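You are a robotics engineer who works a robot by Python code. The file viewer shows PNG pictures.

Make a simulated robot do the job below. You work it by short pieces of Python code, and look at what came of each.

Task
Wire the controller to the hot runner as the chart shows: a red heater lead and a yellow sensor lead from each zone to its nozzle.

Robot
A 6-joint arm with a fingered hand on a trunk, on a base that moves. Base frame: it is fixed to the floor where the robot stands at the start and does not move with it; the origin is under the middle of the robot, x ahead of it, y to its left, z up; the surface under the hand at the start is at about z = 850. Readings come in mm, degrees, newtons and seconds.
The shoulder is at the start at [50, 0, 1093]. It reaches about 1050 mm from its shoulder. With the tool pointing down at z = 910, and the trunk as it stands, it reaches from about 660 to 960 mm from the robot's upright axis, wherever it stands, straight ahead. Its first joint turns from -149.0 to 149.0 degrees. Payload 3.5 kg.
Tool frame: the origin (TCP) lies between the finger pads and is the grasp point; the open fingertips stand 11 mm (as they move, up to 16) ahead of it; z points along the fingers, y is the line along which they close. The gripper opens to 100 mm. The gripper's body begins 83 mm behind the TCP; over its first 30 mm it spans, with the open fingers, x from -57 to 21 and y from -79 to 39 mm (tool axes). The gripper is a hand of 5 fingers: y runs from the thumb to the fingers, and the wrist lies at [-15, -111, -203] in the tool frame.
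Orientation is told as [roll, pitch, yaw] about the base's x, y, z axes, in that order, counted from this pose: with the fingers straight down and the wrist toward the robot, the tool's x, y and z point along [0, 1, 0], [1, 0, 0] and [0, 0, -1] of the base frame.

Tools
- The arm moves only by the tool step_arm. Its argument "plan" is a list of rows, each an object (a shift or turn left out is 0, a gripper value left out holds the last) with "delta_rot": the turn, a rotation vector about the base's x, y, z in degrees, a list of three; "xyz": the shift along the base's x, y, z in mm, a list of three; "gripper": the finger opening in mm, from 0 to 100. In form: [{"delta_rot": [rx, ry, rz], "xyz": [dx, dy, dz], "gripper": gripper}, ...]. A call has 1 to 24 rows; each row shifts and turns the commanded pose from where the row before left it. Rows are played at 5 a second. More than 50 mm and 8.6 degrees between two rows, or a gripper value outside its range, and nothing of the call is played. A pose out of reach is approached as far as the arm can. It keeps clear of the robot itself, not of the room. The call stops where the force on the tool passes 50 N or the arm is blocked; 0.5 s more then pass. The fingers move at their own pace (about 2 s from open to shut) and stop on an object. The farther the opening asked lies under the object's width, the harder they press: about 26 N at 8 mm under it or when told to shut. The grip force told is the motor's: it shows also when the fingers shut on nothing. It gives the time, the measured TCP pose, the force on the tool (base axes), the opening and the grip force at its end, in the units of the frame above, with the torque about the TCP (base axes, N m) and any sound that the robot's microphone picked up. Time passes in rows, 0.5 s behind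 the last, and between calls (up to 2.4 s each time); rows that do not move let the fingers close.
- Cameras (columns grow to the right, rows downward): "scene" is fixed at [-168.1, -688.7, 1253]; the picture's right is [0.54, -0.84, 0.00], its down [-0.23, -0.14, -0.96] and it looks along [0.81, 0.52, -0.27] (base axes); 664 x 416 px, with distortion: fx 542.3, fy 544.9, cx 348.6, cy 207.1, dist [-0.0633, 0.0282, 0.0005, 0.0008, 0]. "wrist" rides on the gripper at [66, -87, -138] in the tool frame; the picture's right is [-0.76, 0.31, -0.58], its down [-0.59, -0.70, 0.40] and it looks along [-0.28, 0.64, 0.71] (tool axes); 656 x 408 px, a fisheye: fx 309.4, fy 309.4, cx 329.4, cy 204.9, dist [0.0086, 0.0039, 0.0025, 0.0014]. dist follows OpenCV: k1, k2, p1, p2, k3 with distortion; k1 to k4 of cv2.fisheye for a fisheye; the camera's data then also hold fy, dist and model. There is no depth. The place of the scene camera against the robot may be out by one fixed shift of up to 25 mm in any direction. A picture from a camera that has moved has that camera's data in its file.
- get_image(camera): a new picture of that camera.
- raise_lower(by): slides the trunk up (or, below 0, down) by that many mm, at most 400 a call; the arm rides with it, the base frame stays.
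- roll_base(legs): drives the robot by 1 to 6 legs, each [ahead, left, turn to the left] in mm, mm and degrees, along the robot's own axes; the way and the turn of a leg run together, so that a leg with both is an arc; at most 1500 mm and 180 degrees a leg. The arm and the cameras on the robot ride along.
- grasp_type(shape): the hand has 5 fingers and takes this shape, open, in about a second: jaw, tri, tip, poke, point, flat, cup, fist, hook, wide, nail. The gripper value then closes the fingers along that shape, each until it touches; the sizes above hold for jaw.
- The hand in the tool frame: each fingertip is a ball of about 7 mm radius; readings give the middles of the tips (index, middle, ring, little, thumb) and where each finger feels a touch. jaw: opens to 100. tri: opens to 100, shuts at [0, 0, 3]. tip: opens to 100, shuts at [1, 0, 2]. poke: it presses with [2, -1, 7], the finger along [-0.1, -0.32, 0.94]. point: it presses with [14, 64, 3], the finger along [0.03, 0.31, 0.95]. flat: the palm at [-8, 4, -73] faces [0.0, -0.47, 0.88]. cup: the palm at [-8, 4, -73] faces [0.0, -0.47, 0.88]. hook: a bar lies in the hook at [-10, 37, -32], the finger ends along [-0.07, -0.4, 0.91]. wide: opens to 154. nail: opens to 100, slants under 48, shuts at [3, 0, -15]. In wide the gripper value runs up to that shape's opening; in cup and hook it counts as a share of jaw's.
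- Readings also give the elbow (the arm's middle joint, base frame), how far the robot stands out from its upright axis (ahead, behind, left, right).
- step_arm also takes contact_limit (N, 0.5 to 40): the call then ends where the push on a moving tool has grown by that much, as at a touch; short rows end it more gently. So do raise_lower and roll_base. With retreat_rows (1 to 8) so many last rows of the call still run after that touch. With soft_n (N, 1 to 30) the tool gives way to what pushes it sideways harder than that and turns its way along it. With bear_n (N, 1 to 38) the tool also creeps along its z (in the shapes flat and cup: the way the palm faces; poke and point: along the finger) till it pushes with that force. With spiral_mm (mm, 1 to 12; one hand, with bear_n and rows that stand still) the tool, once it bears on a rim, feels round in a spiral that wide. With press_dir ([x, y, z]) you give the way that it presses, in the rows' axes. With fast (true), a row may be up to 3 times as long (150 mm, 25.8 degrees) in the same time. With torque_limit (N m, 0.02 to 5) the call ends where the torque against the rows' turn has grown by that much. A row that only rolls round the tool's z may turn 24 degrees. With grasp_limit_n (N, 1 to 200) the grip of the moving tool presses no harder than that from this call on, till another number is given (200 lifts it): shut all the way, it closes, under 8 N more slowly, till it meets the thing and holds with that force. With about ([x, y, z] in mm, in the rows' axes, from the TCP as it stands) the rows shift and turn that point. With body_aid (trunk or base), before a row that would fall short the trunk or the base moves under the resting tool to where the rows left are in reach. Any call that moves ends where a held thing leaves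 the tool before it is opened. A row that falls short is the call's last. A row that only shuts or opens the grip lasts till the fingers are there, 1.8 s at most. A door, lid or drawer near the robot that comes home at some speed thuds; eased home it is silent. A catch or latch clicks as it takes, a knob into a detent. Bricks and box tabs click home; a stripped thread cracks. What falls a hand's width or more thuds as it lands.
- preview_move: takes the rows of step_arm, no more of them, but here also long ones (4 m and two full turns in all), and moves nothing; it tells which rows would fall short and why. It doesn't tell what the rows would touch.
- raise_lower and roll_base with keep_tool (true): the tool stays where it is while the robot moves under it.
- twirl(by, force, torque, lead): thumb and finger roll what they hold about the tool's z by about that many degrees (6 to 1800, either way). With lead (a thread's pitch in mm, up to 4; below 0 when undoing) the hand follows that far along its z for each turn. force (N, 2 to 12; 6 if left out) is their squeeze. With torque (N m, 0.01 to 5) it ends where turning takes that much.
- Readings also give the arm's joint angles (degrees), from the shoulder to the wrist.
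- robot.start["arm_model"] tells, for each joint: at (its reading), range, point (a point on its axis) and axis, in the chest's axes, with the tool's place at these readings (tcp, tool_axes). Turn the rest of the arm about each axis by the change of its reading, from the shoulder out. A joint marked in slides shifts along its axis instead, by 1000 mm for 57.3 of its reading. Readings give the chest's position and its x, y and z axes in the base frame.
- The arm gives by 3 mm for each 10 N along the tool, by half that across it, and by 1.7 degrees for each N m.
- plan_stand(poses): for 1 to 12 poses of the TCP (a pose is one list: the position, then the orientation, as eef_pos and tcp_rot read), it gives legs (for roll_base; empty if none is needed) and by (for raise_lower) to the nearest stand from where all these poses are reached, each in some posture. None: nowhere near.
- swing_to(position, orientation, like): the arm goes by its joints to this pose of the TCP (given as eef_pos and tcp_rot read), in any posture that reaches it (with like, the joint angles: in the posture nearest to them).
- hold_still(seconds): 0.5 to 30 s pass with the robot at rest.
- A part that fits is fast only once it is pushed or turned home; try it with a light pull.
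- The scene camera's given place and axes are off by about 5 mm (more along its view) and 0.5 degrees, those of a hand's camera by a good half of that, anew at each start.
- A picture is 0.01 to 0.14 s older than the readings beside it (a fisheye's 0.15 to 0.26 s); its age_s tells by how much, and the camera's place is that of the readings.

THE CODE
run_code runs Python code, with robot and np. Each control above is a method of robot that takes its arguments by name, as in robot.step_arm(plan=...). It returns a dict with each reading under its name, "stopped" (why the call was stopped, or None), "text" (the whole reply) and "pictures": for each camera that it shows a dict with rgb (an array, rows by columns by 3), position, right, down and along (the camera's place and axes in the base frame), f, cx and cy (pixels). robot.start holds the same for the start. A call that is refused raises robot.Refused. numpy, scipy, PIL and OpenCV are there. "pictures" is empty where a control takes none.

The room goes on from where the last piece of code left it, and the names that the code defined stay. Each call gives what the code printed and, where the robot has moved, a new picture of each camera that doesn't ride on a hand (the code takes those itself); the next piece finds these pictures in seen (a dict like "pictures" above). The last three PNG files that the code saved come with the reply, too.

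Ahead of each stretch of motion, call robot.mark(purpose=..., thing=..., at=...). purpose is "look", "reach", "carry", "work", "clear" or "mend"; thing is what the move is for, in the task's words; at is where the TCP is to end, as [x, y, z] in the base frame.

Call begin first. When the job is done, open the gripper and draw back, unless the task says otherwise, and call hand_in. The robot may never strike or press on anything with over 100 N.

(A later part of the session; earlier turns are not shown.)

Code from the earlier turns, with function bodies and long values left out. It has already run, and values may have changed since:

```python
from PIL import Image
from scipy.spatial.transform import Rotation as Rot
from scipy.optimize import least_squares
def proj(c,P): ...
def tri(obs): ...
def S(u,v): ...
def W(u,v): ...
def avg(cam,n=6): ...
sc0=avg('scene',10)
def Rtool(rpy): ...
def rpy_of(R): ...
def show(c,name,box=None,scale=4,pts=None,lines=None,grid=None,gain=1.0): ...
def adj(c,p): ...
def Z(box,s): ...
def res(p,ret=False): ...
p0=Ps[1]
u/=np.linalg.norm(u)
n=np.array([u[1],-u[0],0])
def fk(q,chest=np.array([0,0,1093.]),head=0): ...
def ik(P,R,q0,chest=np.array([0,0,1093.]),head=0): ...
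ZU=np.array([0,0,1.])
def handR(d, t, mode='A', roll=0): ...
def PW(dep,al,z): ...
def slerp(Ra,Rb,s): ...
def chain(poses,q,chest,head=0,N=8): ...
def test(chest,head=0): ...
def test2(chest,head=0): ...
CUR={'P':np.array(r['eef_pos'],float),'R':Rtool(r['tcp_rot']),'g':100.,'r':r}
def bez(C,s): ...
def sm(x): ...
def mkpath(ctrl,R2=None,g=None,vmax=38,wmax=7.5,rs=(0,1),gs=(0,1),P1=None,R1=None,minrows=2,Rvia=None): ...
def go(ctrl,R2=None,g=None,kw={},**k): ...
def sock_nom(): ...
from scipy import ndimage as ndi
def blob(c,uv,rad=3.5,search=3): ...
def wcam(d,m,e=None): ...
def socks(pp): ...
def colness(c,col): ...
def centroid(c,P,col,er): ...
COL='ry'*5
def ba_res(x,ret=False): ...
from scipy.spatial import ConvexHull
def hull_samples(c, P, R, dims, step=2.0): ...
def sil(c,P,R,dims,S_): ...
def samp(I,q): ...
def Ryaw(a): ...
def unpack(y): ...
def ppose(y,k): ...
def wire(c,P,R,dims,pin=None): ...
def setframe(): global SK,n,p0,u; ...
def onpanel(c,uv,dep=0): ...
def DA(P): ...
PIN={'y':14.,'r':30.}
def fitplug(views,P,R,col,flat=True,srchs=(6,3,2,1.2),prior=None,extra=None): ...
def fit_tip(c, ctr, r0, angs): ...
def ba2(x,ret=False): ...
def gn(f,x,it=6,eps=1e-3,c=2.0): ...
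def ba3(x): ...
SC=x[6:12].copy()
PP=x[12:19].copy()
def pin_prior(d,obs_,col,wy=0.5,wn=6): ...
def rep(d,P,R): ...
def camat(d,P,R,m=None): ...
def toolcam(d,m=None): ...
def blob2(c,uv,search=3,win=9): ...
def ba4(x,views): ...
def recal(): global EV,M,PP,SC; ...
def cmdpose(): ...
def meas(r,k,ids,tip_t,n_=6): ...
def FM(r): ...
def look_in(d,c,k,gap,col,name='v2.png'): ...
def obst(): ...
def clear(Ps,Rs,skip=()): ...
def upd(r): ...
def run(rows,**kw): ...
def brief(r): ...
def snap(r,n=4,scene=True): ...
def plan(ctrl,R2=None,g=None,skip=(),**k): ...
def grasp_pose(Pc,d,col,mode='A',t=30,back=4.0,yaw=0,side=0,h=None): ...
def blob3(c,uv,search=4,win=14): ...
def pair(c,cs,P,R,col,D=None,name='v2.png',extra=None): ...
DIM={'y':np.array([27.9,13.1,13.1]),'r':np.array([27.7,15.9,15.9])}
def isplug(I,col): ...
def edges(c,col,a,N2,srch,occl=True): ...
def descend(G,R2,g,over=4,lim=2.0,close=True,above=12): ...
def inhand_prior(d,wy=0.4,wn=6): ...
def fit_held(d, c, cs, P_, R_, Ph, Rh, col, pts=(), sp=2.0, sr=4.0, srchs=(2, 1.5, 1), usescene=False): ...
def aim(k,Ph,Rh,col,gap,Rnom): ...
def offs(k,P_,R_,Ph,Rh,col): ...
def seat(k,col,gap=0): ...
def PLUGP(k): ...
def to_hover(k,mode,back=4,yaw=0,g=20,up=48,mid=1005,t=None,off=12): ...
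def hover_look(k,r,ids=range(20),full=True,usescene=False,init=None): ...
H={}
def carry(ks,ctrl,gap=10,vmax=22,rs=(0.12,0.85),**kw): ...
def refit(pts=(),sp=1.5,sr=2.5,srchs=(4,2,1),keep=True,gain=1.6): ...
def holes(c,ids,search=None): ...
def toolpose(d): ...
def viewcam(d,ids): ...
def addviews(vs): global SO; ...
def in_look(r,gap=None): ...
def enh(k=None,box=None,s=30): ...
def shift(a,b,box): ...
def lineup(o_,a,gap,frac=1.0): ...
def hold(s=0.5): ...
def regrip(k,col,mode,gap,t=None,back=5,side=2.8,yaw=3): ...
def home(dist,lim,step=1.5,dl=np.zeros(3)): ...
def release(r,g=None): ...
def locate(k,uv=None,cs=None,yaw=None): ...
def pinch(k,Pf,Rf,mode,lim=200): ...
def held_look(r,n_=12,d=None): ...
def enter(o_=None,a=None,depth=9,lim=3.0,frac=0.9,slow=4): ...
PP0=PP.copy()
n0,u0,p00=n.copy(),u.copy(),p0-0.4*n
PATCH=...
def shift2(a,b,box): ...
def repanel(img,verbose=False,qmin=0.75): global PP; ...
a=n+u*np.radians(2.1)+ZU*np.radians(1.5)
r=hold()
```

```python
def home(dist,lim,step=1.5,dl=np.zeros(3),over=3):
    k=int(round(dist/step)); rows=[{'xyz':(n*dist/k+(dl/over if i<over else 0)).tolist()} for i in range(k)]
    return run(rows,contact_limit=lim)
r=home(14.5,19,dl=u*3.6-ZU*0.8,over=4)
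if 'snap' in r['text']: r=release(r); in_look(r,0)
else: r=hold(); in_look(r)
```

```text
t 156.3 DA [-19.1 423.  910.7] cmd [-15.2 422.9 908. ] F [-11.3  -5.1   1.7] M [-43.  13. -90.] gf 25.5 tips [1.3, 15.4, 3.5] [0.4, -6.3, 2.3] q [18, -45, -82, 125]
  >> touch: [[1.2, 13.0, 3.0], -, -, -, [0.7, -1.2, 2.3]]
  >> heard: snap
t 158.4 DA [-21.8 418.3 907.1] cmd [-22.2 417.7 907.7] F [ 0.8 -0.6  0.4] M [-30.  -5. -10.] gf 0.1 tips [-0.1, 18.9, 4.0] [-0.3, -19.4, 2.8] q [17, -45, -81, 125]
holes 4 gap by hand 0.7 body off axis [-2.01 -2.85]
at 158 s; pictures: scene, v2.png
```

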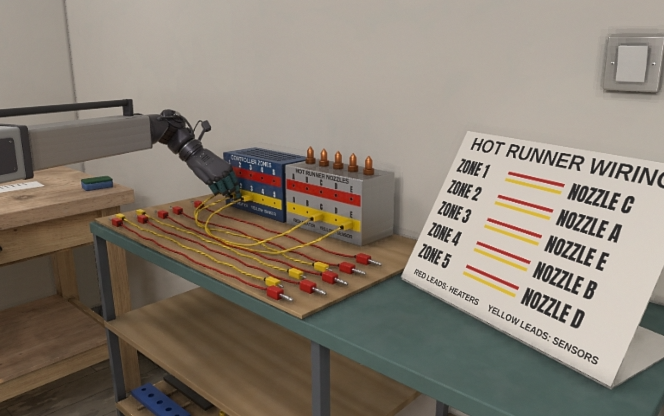

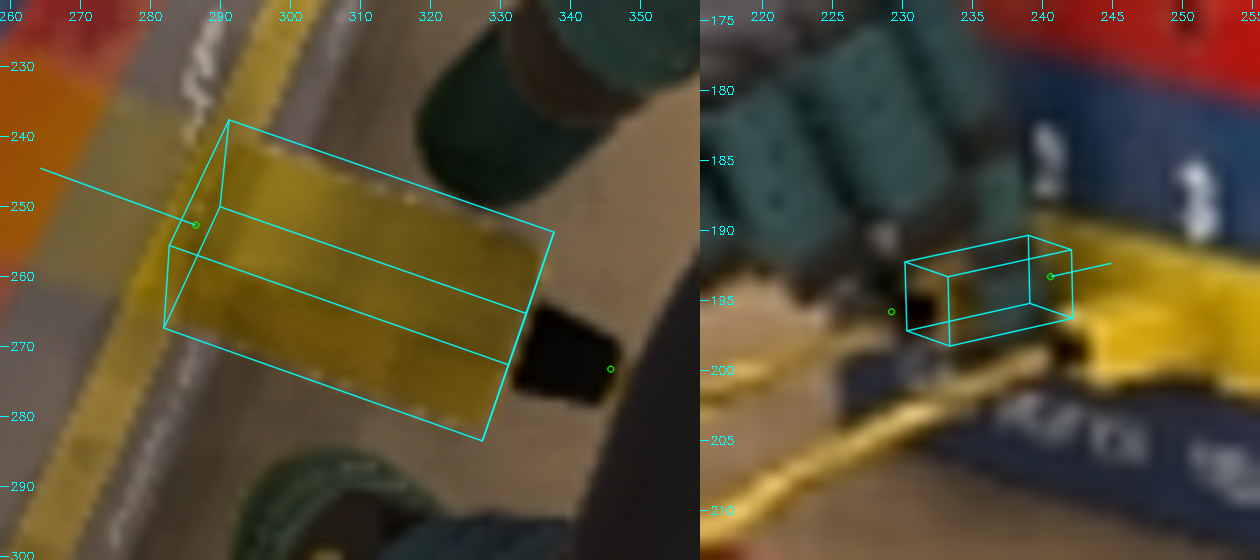

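```python
cs=H['cs']
def locate_all(cs,ks,uvs={}):
    for k in ks:
        col=COL[k%10]
        if k in uvs: uv=uvs[k]
        else: uv,dd,ar=centroid(cs,PLUGP(k)[0],col,5)
        locate(k,uv,cs)
    L=[]
    for k in ks: L+=wire(cs,*PLUGP(k),DIM[COL[k%10]],PIN[COL[k%10]])
    show(cs,'v1.png',(180,195,400,310),5.5,lines=L,grid=10)
locate_all(cs,[10,11,12,13,14,15,16,18])
```

```text
10 [-285.73  -55.16  866.75] yaw -95.3 24 9.9
11 [-259.62  -17.77  865.35] yaw -100.3 22 10.9
12 [-230.41  -76.96  866.75] yaw -99.6 24 3.5
13 [-202.94  -15.09  865.35] yaw -103.0 17 5.5
14 [-175.77  -76.93  866.75] yaw -97.8 21 3.8
15 [-150.    -28.29  865.35] yaw -107.6 18 4.7
16 [-121.33  -69.36  866.75] yaw -98.7 24 5.0
18 [-66.07 -62.17 866.75] yaw -100.0 23 2.8
at 158 s; pictures: v1.png
```

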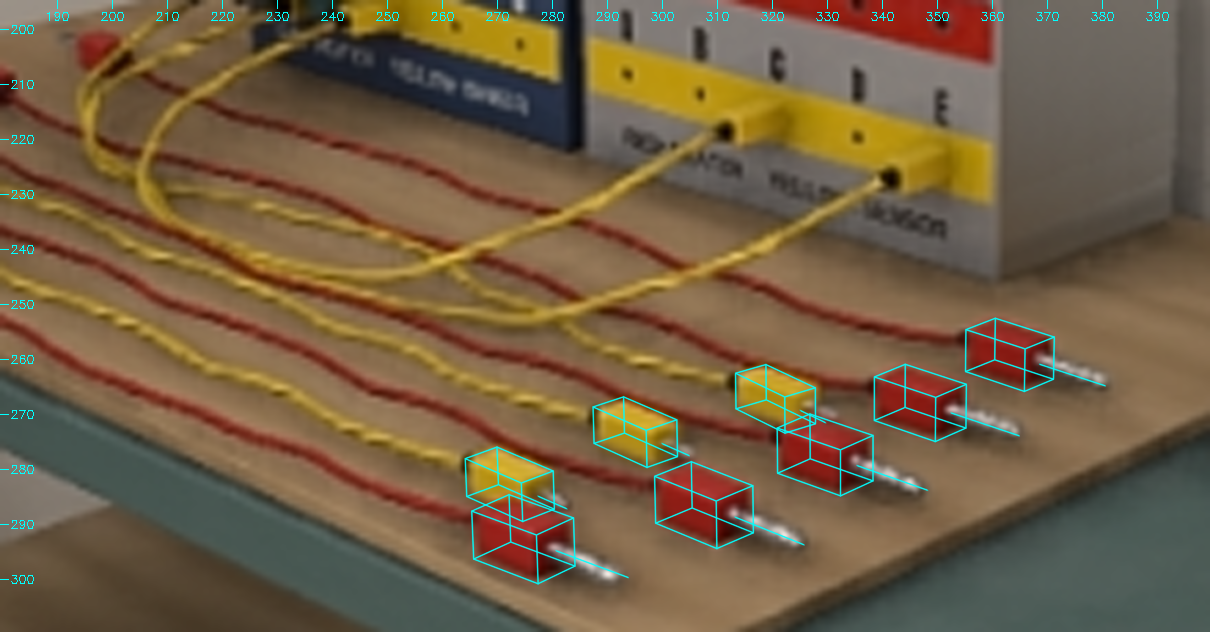

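```python
rows,G=to_hover(15,'B',back=5,g=19,up=45,off=10)
robot.mark(purpose='reach',thing='yellow sensor lead of zone 2, right plug',at=G.tolist())
r=run(rows+[{}]); d,c,cs,Pf,Rf=hover_look(15,r,usescene=True)
```

```text
17 rows; every row is in reach {'p10': (14.0, 0, 1), 'p12': (17.6, 0, 0), 'p11': (5.7, 0, 1)} hover [-158.92  -19.73  916.06]
t 163.1 DA [-155.9  -18.7  916.4] cmd [-158.5  -20.   916.6] F [ 0.1 -0.9 -0.2] M [-20.  -3. -30.] gf 0.0 tips [-0.2, 16.0, 3.0] [-0.4, -17.2, 3.0] q [8, -43, -49, -2]
plug [-148.17  -29.13  865.35] moved [ 1.66 -1.14  9.65] cost 18.6 63
at 163 s; pictures: scene, v1.png
```

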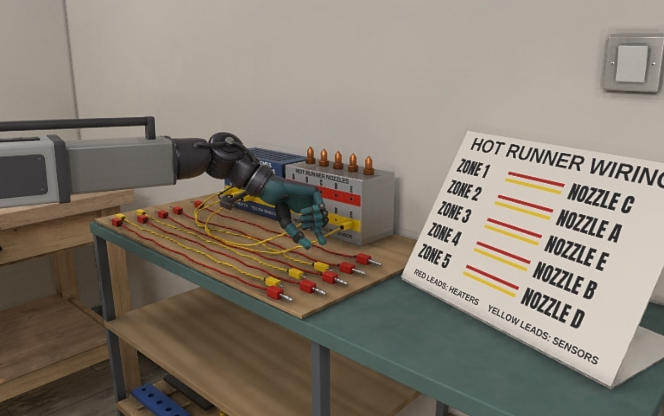

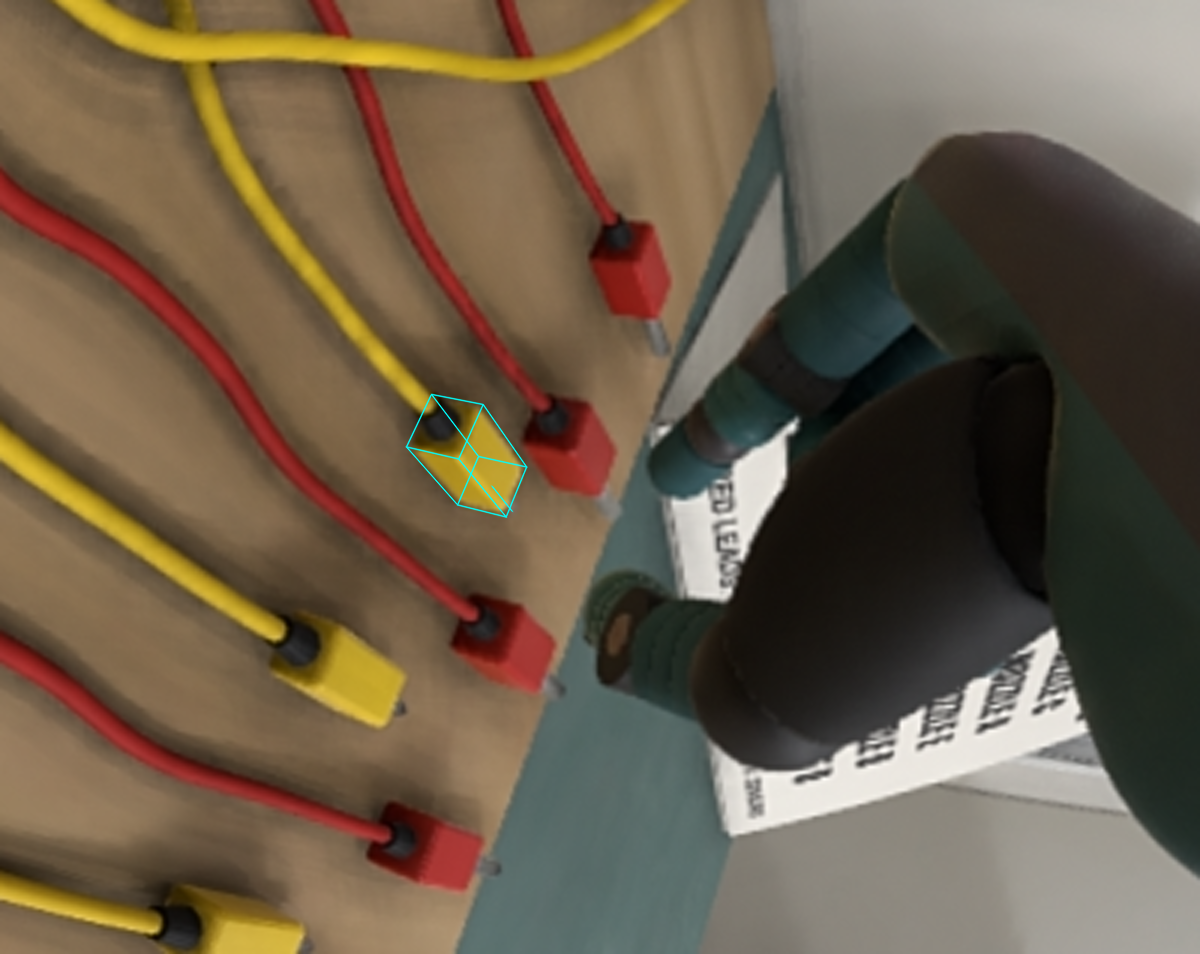

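```python
G,R_g=grasp_pose(Pf,Rf[:,0],'y','B',45,back=5,side=0.7,h=9,yaw=3)
r=descend(G,R_g,None,close=False)
d=pinch(15,Pf,Rf,'B'); H['k']=15
robot.mark(purpose='carry',thing='yellow sensor lead of zone 2, right plug to nozzle A',at=(SK[15]-n*45+[0,0,4]).tolist())
rows=plan([CUR['P']+ZU*50,PW(-195,25,935)],handR(Ryaw(22)@-u,45,'B'),vmax=22,wmax=6,rs=(0.3,1)); r=run(rows+[{}])
held_look(r); refit(srchs=(2,1.5,1))
```

```text
{'mat': (10.9, 9, 10)}
t 166.3 DA [-150.8  -22.1  869.4] cmd [-149.4  -21.7  869.1] F [0.3 0.1 2.9] M [-12.  69. -60.] gf 0.0 tips [0.1, 17.5, 3.5] [-0.6, -16.7, 3.1] q [8, -35, -35, -16]
  >> touch: [-, -, -, -, [3.0, -19.9, 11.7]]
  >> stopped in row 13: the force on the tool changed by as much as was asked; the commanded pose now lies on the r
vs G [-0.21  0.19 -0.96]
t 167.8 DA [-150.6  -22.5  868.9] cmd [-149.4  -22.1  869.4] F [-0.2 -0.1  1.3] M [ 35. -24.  10.] gf 11.9 tips [1.7, 12.6, 2.4] [-1.1, -10.1, 1.9] q [8, -35, -35, -16]
  >> touch: [[0.7, 9.1, 3.3], -, -, -, [-0.5, -3.4, 1.7]]
6 rows; every row is in reach {'mat': (10.2, 0, 10)}
t 169.8 DA [-193.    25.2  935.9] cmd [-195.1   24.8  934.7] F [-0.6 -0.  -0.5] M [-2. 10. 10.] gf 11.6 tips [0.7, 12.0, 2.9] [-1.1, -10.1, 1.9] q [3, -7, -35, -51]
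  >> touch: [[1.5, 7.9, 2.9], -, -, -, [-1.1, -5.3, 2.0]]
holes [(6, [-0.1, -0.0]), (7, [-0.0, -0.0]), (8, [0.1, 0.0]), (16, [-0.1, 0.1]), (18, [0.1, 0.1])] true-cmd [0.63 0.65 0.42]
plug in tool [-2.    1.36  6.1 ] pitch up 1.6 yaw vs n -67.6 roll -0.7
  cost 2.9 edges [15] ptres [] axis in tool [-0.73  0.01  0.69]
tip-hole [-180.46 -215.02   29.32] axis yaw/pitch [-52.96   1.61]
at 170 s; pictures: scene, v2.png
```

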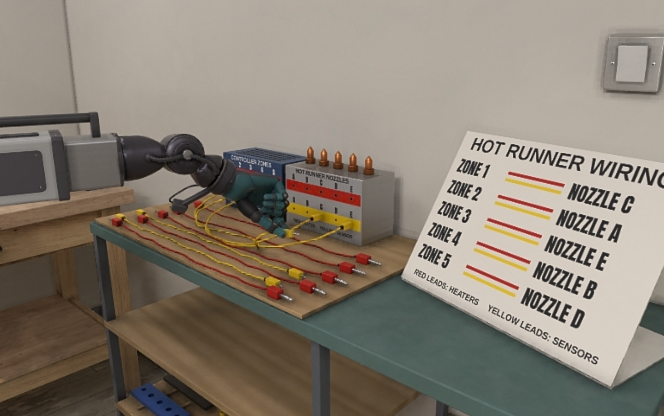

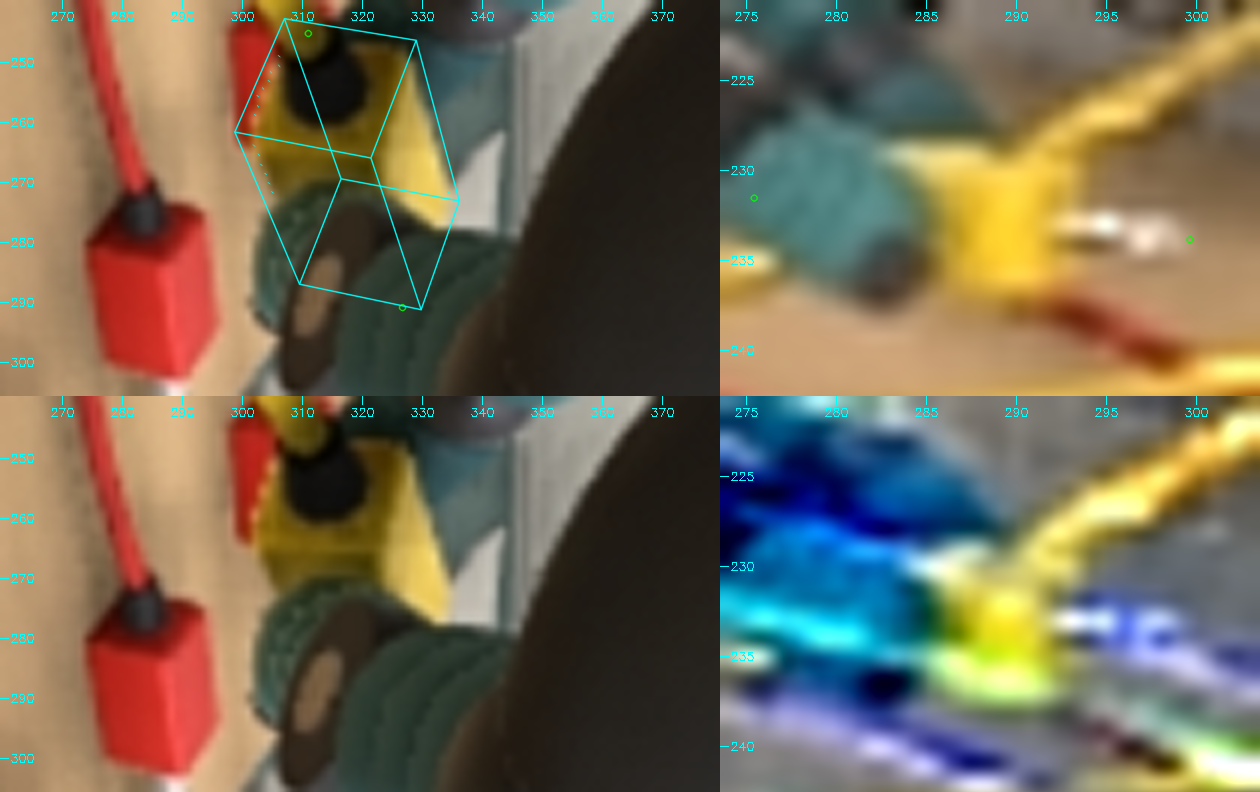

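```python
refit([('s','tip',(299.4,233.9),.4)],srchs=(1.5,1)); H['Ph'],H['Rh']=H['Ph1'],H['Rh1']; H['ref']=H['d']
ANG=np.radians(np.arange(0,360,6))
def boot_pts(P,R,B_):
    r0,r1,s0,s1=B_; C=np.stack([np.zeros_like(ANG),np.cos(ANG),np.sin(ANG)],1)
    return np.vstack([C*r0+[s0,0,0],C*r1+[s1,0,0]])@R.T+P
def boot_samples(c,P,R,B_):
    q=proj(c,boot_pts(P,R,B_)); h=ConvexHull(q).vertices; out=[]; N=len(ANG)
    for i,j in zip(h,np.roll(h,-1)):
        if i<N and j<N:
            if i%2==0: out.append((i,j,.5))
        elif (i<N)!=(j<N):
            for f in np.linspace(.1,.9,6): out.append((i,j,f))
    return np.array(out)
def boot_sil(c,P,R,B_,S_):
    q=proj(c,boot_pts(P,R,B_)); i=S_[:,0].astype(int);j=S_[:,1].astype(int);f=S_[:,2:3]; a=q[i]*(1-f)+q[j]*f; t=q[j]-q[i]; t/=np.linalg.norm(t,axis=1)[:,None]
    N2=np.stack([t[:,1],-t[:,0]],1); N2*=np.sign(((a-q.mean(0))*N2).sum(1))[:,None]; return a,N2
def boot_edges(c,a,N2,srch):
    t=np.arange(-srch-2.5,srch+2.51,.25); v=samp(c['rgb'][...,0].astype(float),a[:,None]+t[None,:,None]*N2[:,None]); lv=np.log(v+12)
    G=np.roll(lv,-4,1)-np.roll(lv,4,1); G[:,:10]=-9;G[:,-10:]=-9; k=G.argmax(1); pos=np.zeros(len(a));ok=np.zeros(len(a),bool)
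    for s_ in range(len(a)):
        kk=k[s_]; vi,vo=v[s_,kk-9],v[s_,kk+9]; pos[s_]=t[kk-9]+(np.clip((v[s_,kk-9:kk+10]-vo)/(vi-vo-1e-9),-.2,1.2).sum()-.5)*.25; ok[s_]=vi<42 and vo-vi>16
    return a+pos[:,None]*N2,ok
BOOT=np.array([3.9,2.8,-13.95,-22.])
c=H['c'];P=H['P']+H['R']@H['Ph'];R=H['R']@H['Rh']
for it in range(3):
    S_=boot_samples(c,P,R,BOOT); a,N2=boot_sil(c,P,R,BOOT,S_); e,ok=boot_edges(c,a,N2,2); S_=S_[ok];e=e[ok]
    s=least_squares(lambda z:(lambda an:((an[0]-e)*an[1]).sum(1))(boot_sil(c,P+R[:,1]*z[2]+R[:,2]*z[3],R,np.r_[z[:2],BOOT[2:]],S_)),np.r_[BOOT[:2],0,0],loss='soft_l1',f_scale=.3); BOOT[:2]=s.x[:2]
print(s.x,len(e),np.std(s.fun))
tgt,RI=aim(15,H['Ph'],H['Rh'],'y',8,handR(n,45,'B'))
rows=plan([PW(-225,130,945),PW(-130,208,930),tgt-n*25,tgt],RI,None,vmax=22,wmax=7,rs=(0,0.8)); r=run(rows+[{}])
held_look(r,20)
```

```text
plug in tool [-1.82  1.3   5.85] pitch up 1.3 yaw vs n -67.8 roll -0.3
  cost 4.5 edges [16] ptres [array([ 0., -0.])] axis in tool [-0.72  0.01  0.69]
tip-hole [-180.7  -214.79   29.21] axis yaw/pitch [-53.03   1.28]
[ 3.85  2.74 -0.79  0.24] 24 0.21055557145371612
14 rows; every row is in reach {}
t 173.1 DA [-40.1 208.4 905.7] cmd [-41.2 208.7 906.6] F [ 0.4 -0.3 -1.3] M [20.  3. 20.] gf 11.6 tips [0.7, 12.0, 2.9] [2.1, -10.9, 2.9] q [13, 51, -65, -132]
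  >> touch: [[2.0, 7.4, 2.6], -, -, -, [0.9, -4.6, 3.6]]
holes [(0, [-0.0, -0.0]), (6, [0.1, 0.1]), (16, [-0.0, -0.1])] true-cmd [ 0.33 -0.78 -0.88]
at 173 s; pictures: scene, v2.png
```

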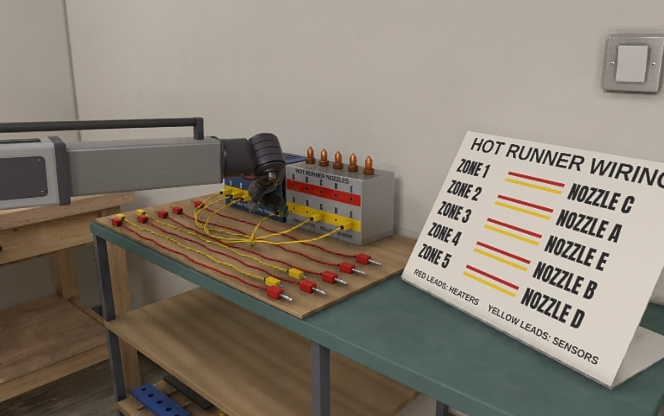

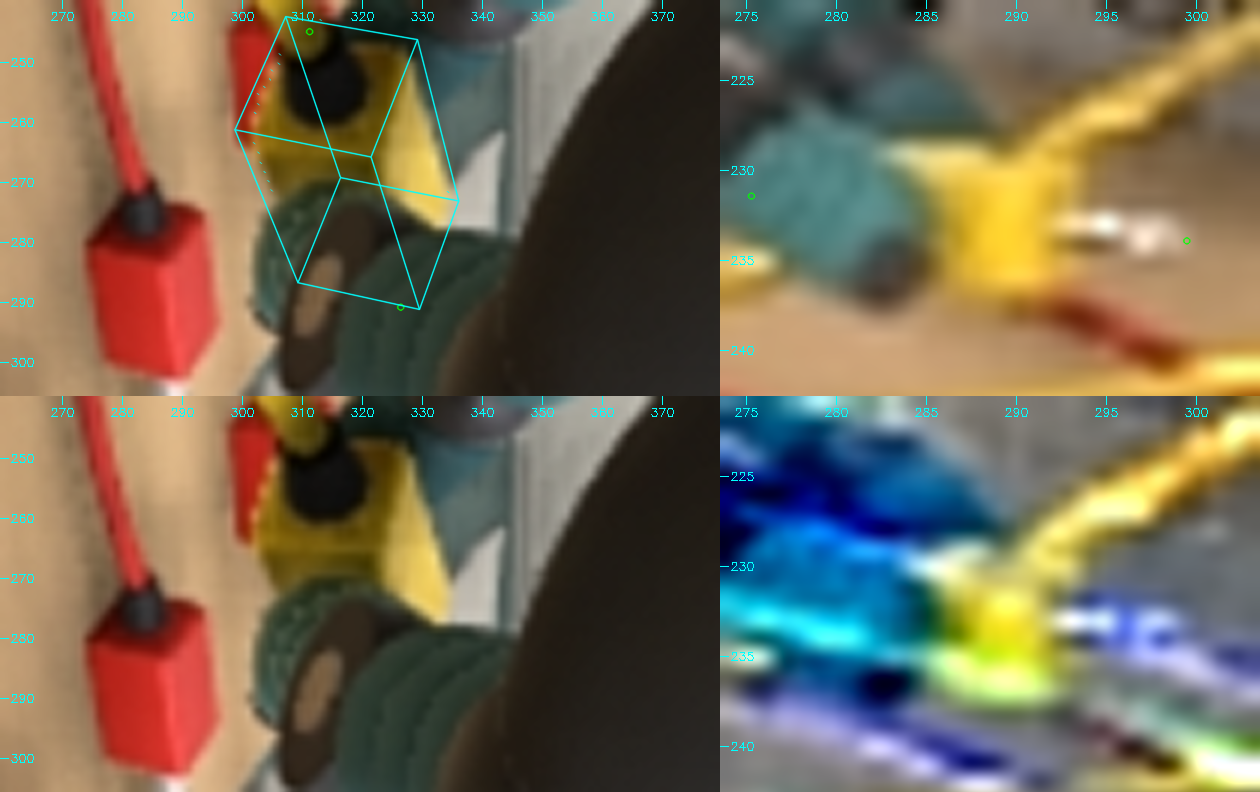

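```python
BOOTS={'y':BOOT.copy(),'r':np.array([4.6,3.1,-13.85,-22.])}
def follow(Ph,Rh,t0,t1):
    d0=t1[[0,4]]-t0[[0,4]]; ax=Rh[:,0]; sep=np.linalg.norm(t1[0]-t1[4]); th=-((d0[0]-d0[1])@ax)/sep
    e=np.cross(ax,[0,1.,0]); Rr=Rot.from_rotvec(e/np.linalg.norm(e)*th).as_matrix(); m0=t0[[0,4]].mean(0)
    return m0+d0.mean(0)+Rr@(Ph-m0),Rr@Rh
def fit_held(d,c,cs,P_,R_,Ph,Rh,col,pts=(),sp=2.0,sr=4.0,srchs=(2,1.5,1),usescene=False):
    pr0=inhand_prior(d); P0=P_+R_@Ph;R0_=R_@Rh; dd=DIM[col]; B_=BOOTS[col]
    pose=lambda z:(P0+z[:3],Rot.from_rotvec(np.radians(z[3:])).as_matrix()@R0_)
    def pr(z):
        P,R=pose(z); r=[pr0(R_.T@(P-P_),R_.T@R),z[:3]/sp,z[3:]/sr]
        for cc,s_,uv,sg in pts: r.append(np.tile((proj(cc,P+R[:,0]*s_)[0]-uv)/sg/2,4))
        return np.concatenate(r)
    z=np.zeros(6)
    if len(pts): z=least_squares(pr,z,method='lm').x
    for srch in srchs:
        S_=hull_samples(c,*pose(z),dd,1.5); a,N2=sil(c,*pose(z),dd,S_); e,ok=edges(c,col,a,N2,srch); S_=S_[ok];e=e[ok]
        Sb=boot_samples(c,*pose(z),B_); a,N2=boot_sil(c,*pose(z),B_,Sb); eb,ok=boot_edges(c,a,N2,srch)
        if abs((R_.T@R0_)[0,0]-0.87)<0.3: ok[:]=False
        Sb=Sb[ok];eb=eb[ok]
        def f(z):
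            r=[pr(z)]
            if len(e): a,N2=sil(c,*pose(z),dd,S_); r.append(((a-e)*N2).sum(1)/0.5)
            if len(eb): a,N2=boot_sil(c,*pose(z),B_,Sb); r.append(((a-eb)*N2).sum(1)/0.6)
            return np.concatenate(r)
        s=least_squares(f,z,loss='soft_l1',max_nfev=30); z=s.x
    P,R=pose(z); rep(dict(P=P_,R=R_),P,R); print('  cost',round(s.cost,1),'edges',len(e),len(eb),'ptres',[(proj(cc,P+R[:,0]*s_)[0]-uv).round(1).tolist() for cc,s_,uv,sg in pts],'step',z.round(1))
    return R_.T@(P-P_),R_.T@R,[(c,S_,np.vstack([e,eb]))]
def refit(pts=(),sp=1.5,sr=2.5,srchs=(3,2,1),gain=1.6):
    d,c,cs,P_,R_,col=H['d'],H['c'],H['cs'],H['P'],H['R'],H['col']; L=DIM[col][0]/2+PIN[col]
    pp=[({'w':c,'s':cs}[a],{'tip':L,'boot':-21.9}.get(b,b),np.array(uv),sg) for a,b,uv,sg in pts]
    Ph,Rh=follow(H['Ph'],H['Rh'],H.get('ref',H['d0'])['tips'],d['tips'])
    Ph,Rh,D=fit_held(d,c,cs,P_,R_,Ph,Rh,col,pp,sp,sr,srchs)
    H['Ph1'],H['Rh1']=Ph,Rh; H['o'],H['a']=offs(H['k'],P_,R_,Ph,Rh,col)
    P=P_+R_@Ph;R=R_@Rh; T=P+R[:,0]*L; ex=[T,P-R[:,0]*16.5,SK[H['k']]]
    if H['mode']=='A': q=proj(c,P+R[:,0]*(L/2-6))[0].round(); hw=62 if col=='y' else 75; hh=30 if col=='y' else 36; sc_=6 if col=='y' else 5
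    else: q=proj(c,P-R[:,0]*6)[0].round(); hw=46; hh=26; sc_=8
    a=show(c,None,(q[0]-hw,q[1]-hh,q[0]+hw,q[1]+hh),sc_,gain=gain,pts=proj(c,[T,SK[H['k']]]),grid=10,lines=[(e_,e_+.2) for e_ in D[0][2]]+wire(c,P,R,DIM[col]))
    q=proj(cs,P+R[:,0]*(L/2-6))[0].round(); hw=15 if col=='y' else 20; s2=17 if col=='y' else 13; hh=a.shape[0]//s2//2+1
    b=show(cs,None,(q[0]-hw,q[1]-hh,q[0]+hw,q[1]+hh),s2,gain=1.5,pts=proj(cs,ex),grid=5)[:a.shape[0]]
    top=np.hstack([a,b]); q=proj(cs,T)[0].round(); box=[int(x_) for x_ in(q[0]-10,q[1]-5,q[0]+9,q[1]+5)]; out=[]
    for I in (cs['rgb'].mean(2),(cs['rgb'].mean(2)+5)/(REFS.mean(2)+5)):
        w=I[box[1]:box[3],box[0]:box[2]]; ce=w[2:-2,6:]; lo,hi=np.percentile(ce,3),np.percentile(ce,97)
        out.append(show(dict(cs,rgb=np.repeat(((I-lo)/(hi-lo)*215+20)[...,None],3,2)),None,box,30,grid=2,pts=proj(cs,[T,T-R[:,0]*12,SK[H['k']]])))
    bot=np.hstack(out); bot=np.hstack([bot,np.zeros((bot.shape[0],top.shape[1]-bot.shape[1],3),np.uint8)])
    Image.fromarray(np.vstack([top,bot])).save('v2.png'); print('  scene tip',proj(cs,T)[0],'wrist tip',proj(c,T)[0])
REFS=sc0['rgb']
def accept(): H['Ph'],H['Rh'],H['ref']=H['Ph1'],H['Rh1'],H['d']
dn=H['d']; held_look(None,d=H['ref']); refit([('s','tip',(299.4,233.9),.4)]); accept()
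held_look(None,d=dn); refit()
```

```text
holes [(6, [-0.1, -0.0]), (7, [-0.0, -0.0]), (8, [0.1, 0.0]), (16, [-0.1, 0.1]), (18, [0.1, 0.1])] true-cmd [-153.29 -183.24   28.53]
plug in tool [-1.48  1.27  5.36] pitch up 0.1 yaw vs n -64.1 roll 0.6
  cost 9.3 edges 16 25 ptres [[0.1, -0.1]] step [-0.2  0.6  0.1  1.3 -0.6  3.7]
tip-hole [-179.31 -213.54   28.75] axis yaw/pitch [-51.55   0.12]
  scene tip [299.53 233.8 ] wrist tip [326.36 287.79]
holes [(0, [-0.0, -0.0]), (6, [0.1, 0.1]), (16, [-0.0, -0.1])] true-cmd [ 0.33 -0.78 -0.88]
plug in tool [1.58 0.98 4.48] pitch up -6.6 yaw vs n -1.0 roll 4.4
  cost 8.9 edges 10 23 ptres [] step [-1.9  0.7 -0.   4.7  4.7 -0.8]
tip-hole [-11.14  -1.45  -5.48] axis yaw/pitch [-0.97 -6.54]
  scene tip [290.67 211.34] wrist tip [318.39 287.55]
at 173 s; pictures: v2.png
```

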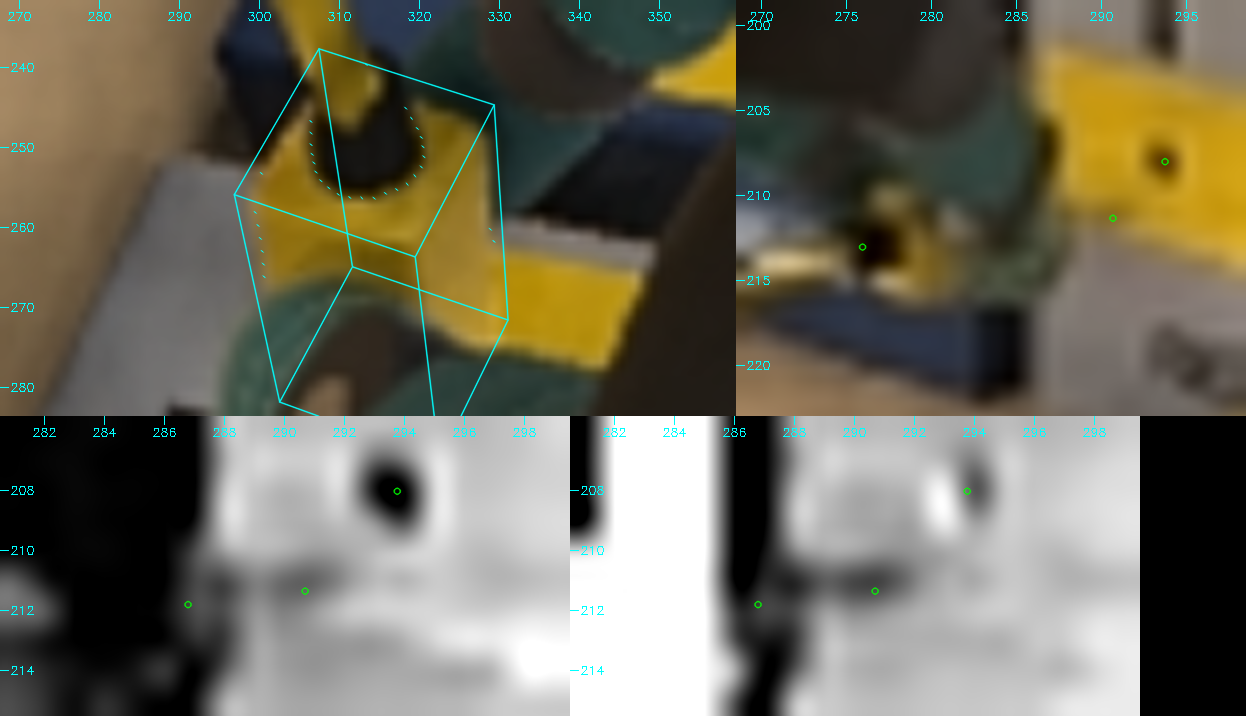

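```python
refit([('s','tip',(291.9,210.8),.35),('s',-16.0,(276.9,212.8),.5)],sr=4)
```

```text
plug in tool [0.47 0.72 5.7 ] pitch up -4.4 yaw vs n -5.4 roll 5.4
  cost 5.8 edges 9 22 ptres [[-0.0, 0.2], [-0.5, 0.3]] step [-0.4  0.1 -0.1  5.4  2.2 -5.2]
tip-hole [-9.51 -3.86 -4.55] axis yaw/pitch [-5.39 -4.39]
  scene tip [291.88 211.01] wrist tip [318.95 292.23]
at 173 s; pictures: v2.png
```

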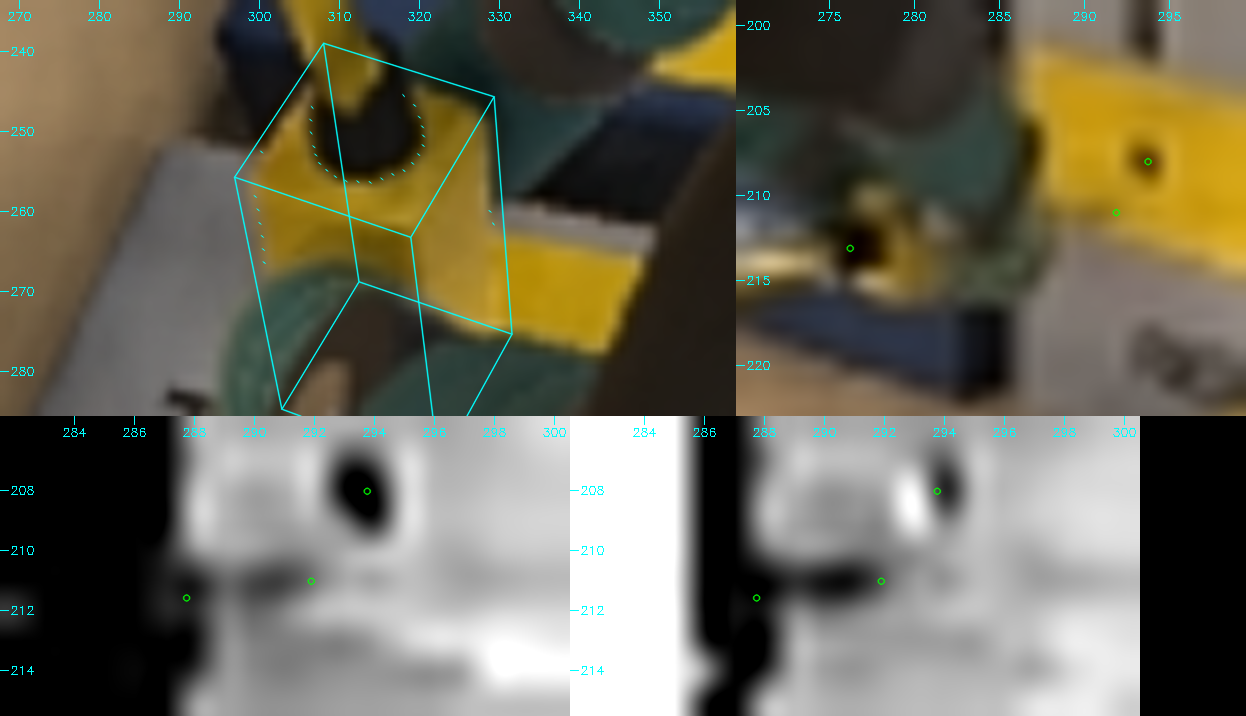

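```python
accept()
robot.mark(purpose='work',thing='yellow sensor plug into nozzle A',at=(CUR['P']+n*23).tolist())
r=run(lineup(np.array([-9.5,-3.9,-4.3]),H['a'],4.5,0.9)+[{},{}])
held_look(r,20); refit(sp=0.7,sr=1.5,srchs=(2,1))
```

```text
t 174.4 DA [-37.1 208.7 909. ] cmd [-36.6 210.1 908.4] F [-0.2  0.1 -0.1] M [-36. -26.   0.] gf 12.2 tips [0.7, 12.0, 2.9] [-1.6, -10.7, 2.7] q [14, 55, -67, -139]
  >> touch: [[-0.1, 6.8, 3.9], -, -, -, [-0.2, -5.9, 2.7]]
holes [(6, [0.2, 0.0]), (16, [-0.2, -0.1])] true-cmd [ 0.37 -1.   -0.07]
plug in tool [-2.52  0.97  7.42] pitch up 2.9 yaw vs n 5.1 roll 4.7
  cost 10.8 edges 11 25 ptres [] step [ 2.1 -0.3 -0.4 -1.5 -3.3  0. ]
tip-hole [-1.33  3.3   2.96] axis yaw/pitch [5.06 2.88]
  scene tip [292.35 206.64] wrist tip [324.92 291.61]
at 175 s; pictures: scene, v2.png
```

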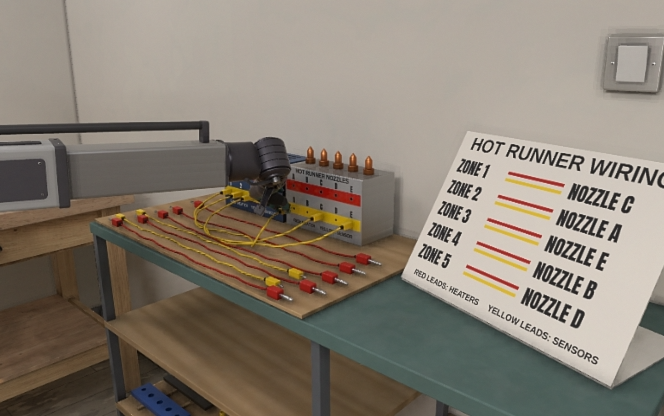

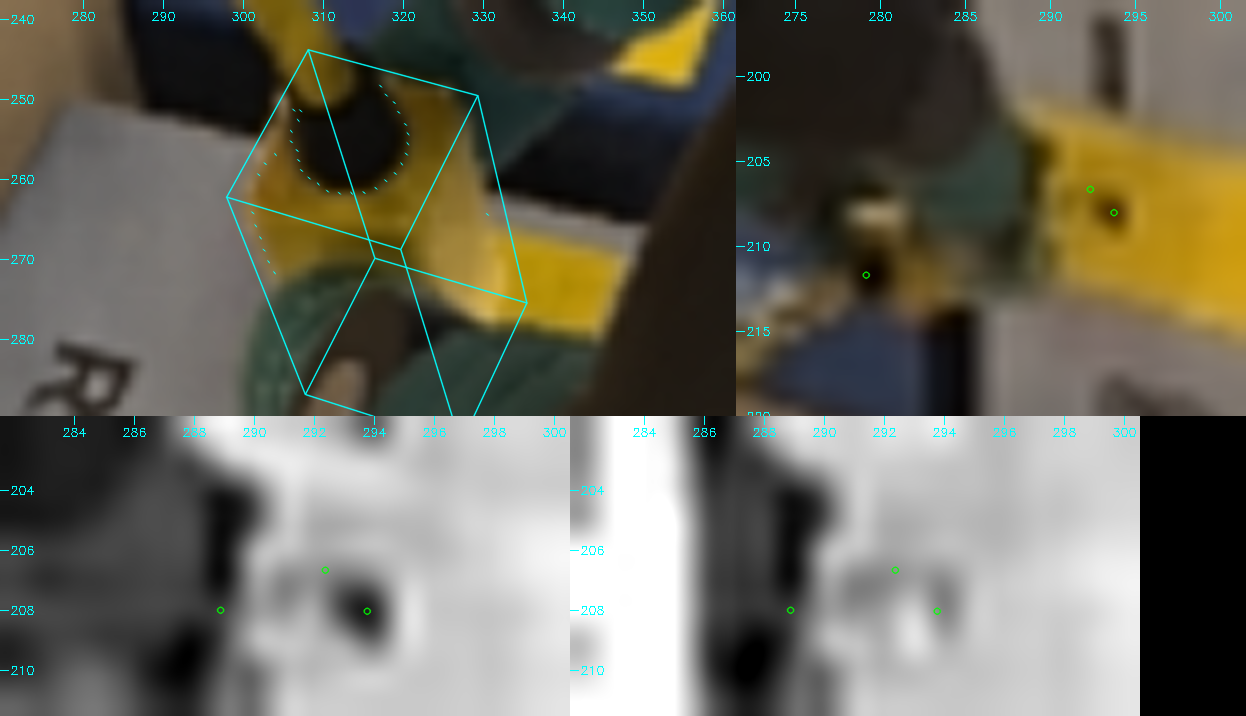

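```python
refit([('s','tip',(292.5,206.9),.4)],sp=1,sr=2,srchs=(2,1)); accept(); o_=H['o']
r=run([{'xyz':((-u*o_[1]-ZU*o_[2]-n*0.3)/2).tolist()}]*2+[{},{}])
held_look(r,20); refit(sp=0.7,sr=1.5,srchs=(2,1))
```

```text
plug in tool [-2.33  1.01  7.28] pitch up 2.6 yaw vs n 5.5 roll 3.5
  cost 12.1 edges 14 24 ptres [[-0.3, -0.2]] step [ 1.9 -0.3 -0.4 -2.6 -2.8  0.4]
tip-hole [-1.58  3.52  2.76] axis yaw/pitch [5.47 2.55]
  scene tip [292.21 206.73] wrist tip [324.71 291.08]
t 175.6 DA [-36.2 206.6 905.7] cmd [-36.6 206.2 905.8] F [-0.2  0.5 -0.1] M [21. -6. 30.] gf 11.7 tips [0.7, 12.0, 2.9] [-1.6, -10.7, 2.7] q [14, 55, -67, -139]
  >> touch: [[0.8, 7.4, 3.1], -, -, -, [-0.5, -6.3, 3.2]]
holes [(6, [0.1, -0.0]), (16, [-0.2, -0.0])] true-cmd [ 0.13  0.26 -0.23]
plug in tool [-2.66  1.09  7.44] pitch up 3.6 yaw vs n 5.9 roll 2.5
  cost 5.6 edges 12 24 ptres [] step [ 0.3  0.   0.1 -1.  -1.   0.3]
tip-hole [-1.53  1.18  0.61] axis yaw/pitch [5.87 3.62]
  scene tip [292.91 207.79] wrist tip [325.84 291.22]
at 176 s; pictures: scene, v2.png
```

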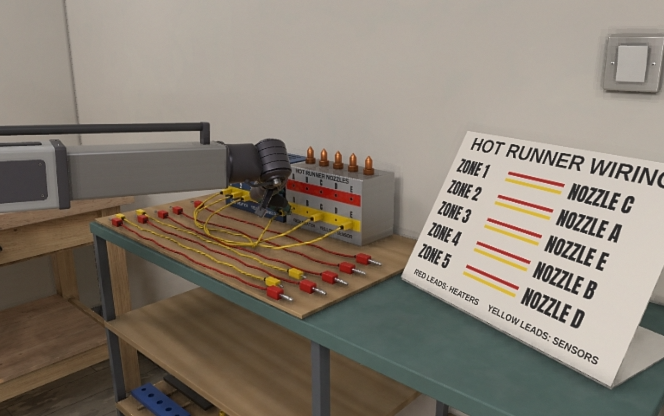

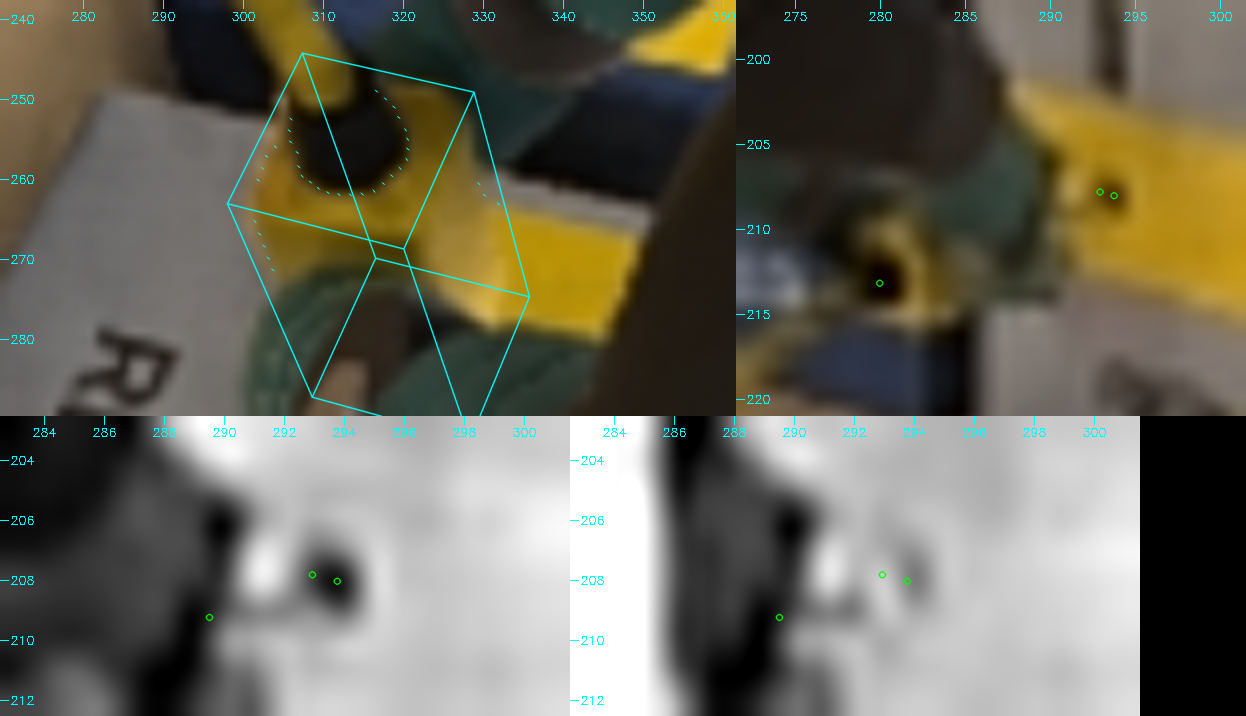

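```python
rows=[{'xyz':(-u*.8-ZU*.3+n*.5).tolist()}]+[{'xyz':(n*1.0).tolist()}]*4+[{'xyz':(n*1.2+u*.7+ZU*.45).tolist()}]*4
r=run(rows,contact_limit=4); r=hold(); accept(); in_look(r)
```

```text
t 178.3 DA [-28.6 206.5 907.8] cmd [-28.5 207.5 906.7] F [-0.6 -2.2 -0.1] M [-33.  15. -60.] gf 23.7 tips [1.5, 10.5, 1.5] [-1.6, -10.7, 2.7] q [14, 55, -66, -139]
  >> touch: [[1.5, 5.7, 1.8], -, -, -, [-0.6, -6.9, 2.5]]
  >> stopped in row 9: the force on the tool changed by as much as was asked; the commanded pose now lies on the ro
t 178.8 DA [-28.7 206.5 907.8] cmd [-28.5 207.8 906.9] F [-0.8 -1.3 -0.5] M [ -2.  10. -60.] gf 26.8 tips [1.2, 9.0, 2.0] [-1.6, -10.7, 2.7] q [14, 55, -67, -139]
  >> touch: [[1.1, 7.4, 2.0], -, -, -, [-1.2, -6.2, 3.2]]
holes 2 gap by hand 7.5 body off axis [-1.4   0.36]
at 179 s; pictures: scene, v2.png
```

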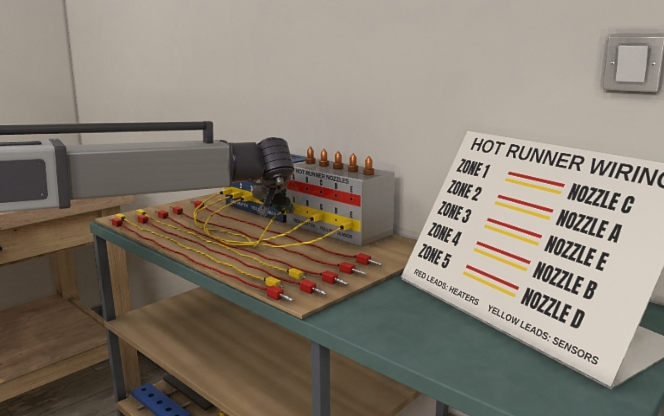

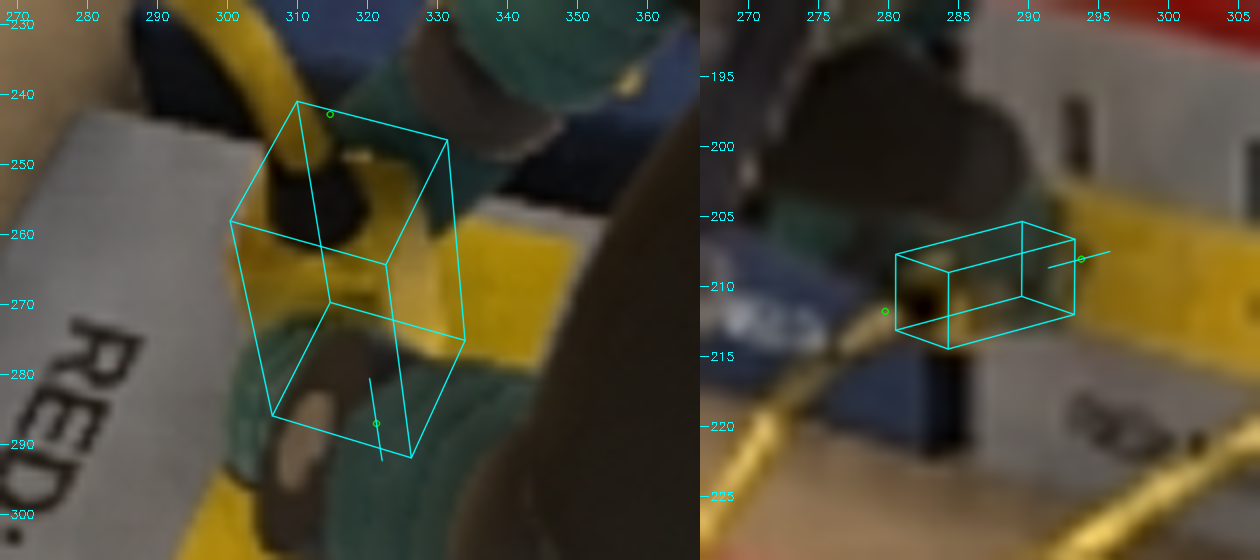

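```python
r=home(14,19,dl=ZU*1.5+u*1.0)
if 'snap' in r['text']: r=release(r); in_look(r,0)
else: r=hold(); in_look(r)
```

```text
t 181.0 DA [-19.9 208.6 909. ] cmd [-15.  208.9 908.6] F [-11.6  -0.9  -0.2] M [-18.  48. -50.] gf 26.3 tips [1.2, 9.0, 2.0] [1.8, -11.5, 3.1] q [15, 55, -67, -138]
  >> touch: [[1.4, 7.1, 2.1], -, -, -, [0.6, -6.0, 2.9]]
t 181.5 DA [-19.9 208.6 909.1] cmd [-14.9 208.9 908.7] F [-11.4  -0.4  -1. ] M [-38.  44. -50.] gf 26.3 tips [1.2, 9.0, 2.0] [1.8, -11.5, 3.1] q [15, 55, -67, -138]
  >> touch: [[2.0, 7.4, 1.5], -, -, -, [0.4, -6.2, 3.7]]
holes 2 gap by hand -1.4 body off axis [0.53 1.83]
at 182 s; pictures: scene, v2.png
```

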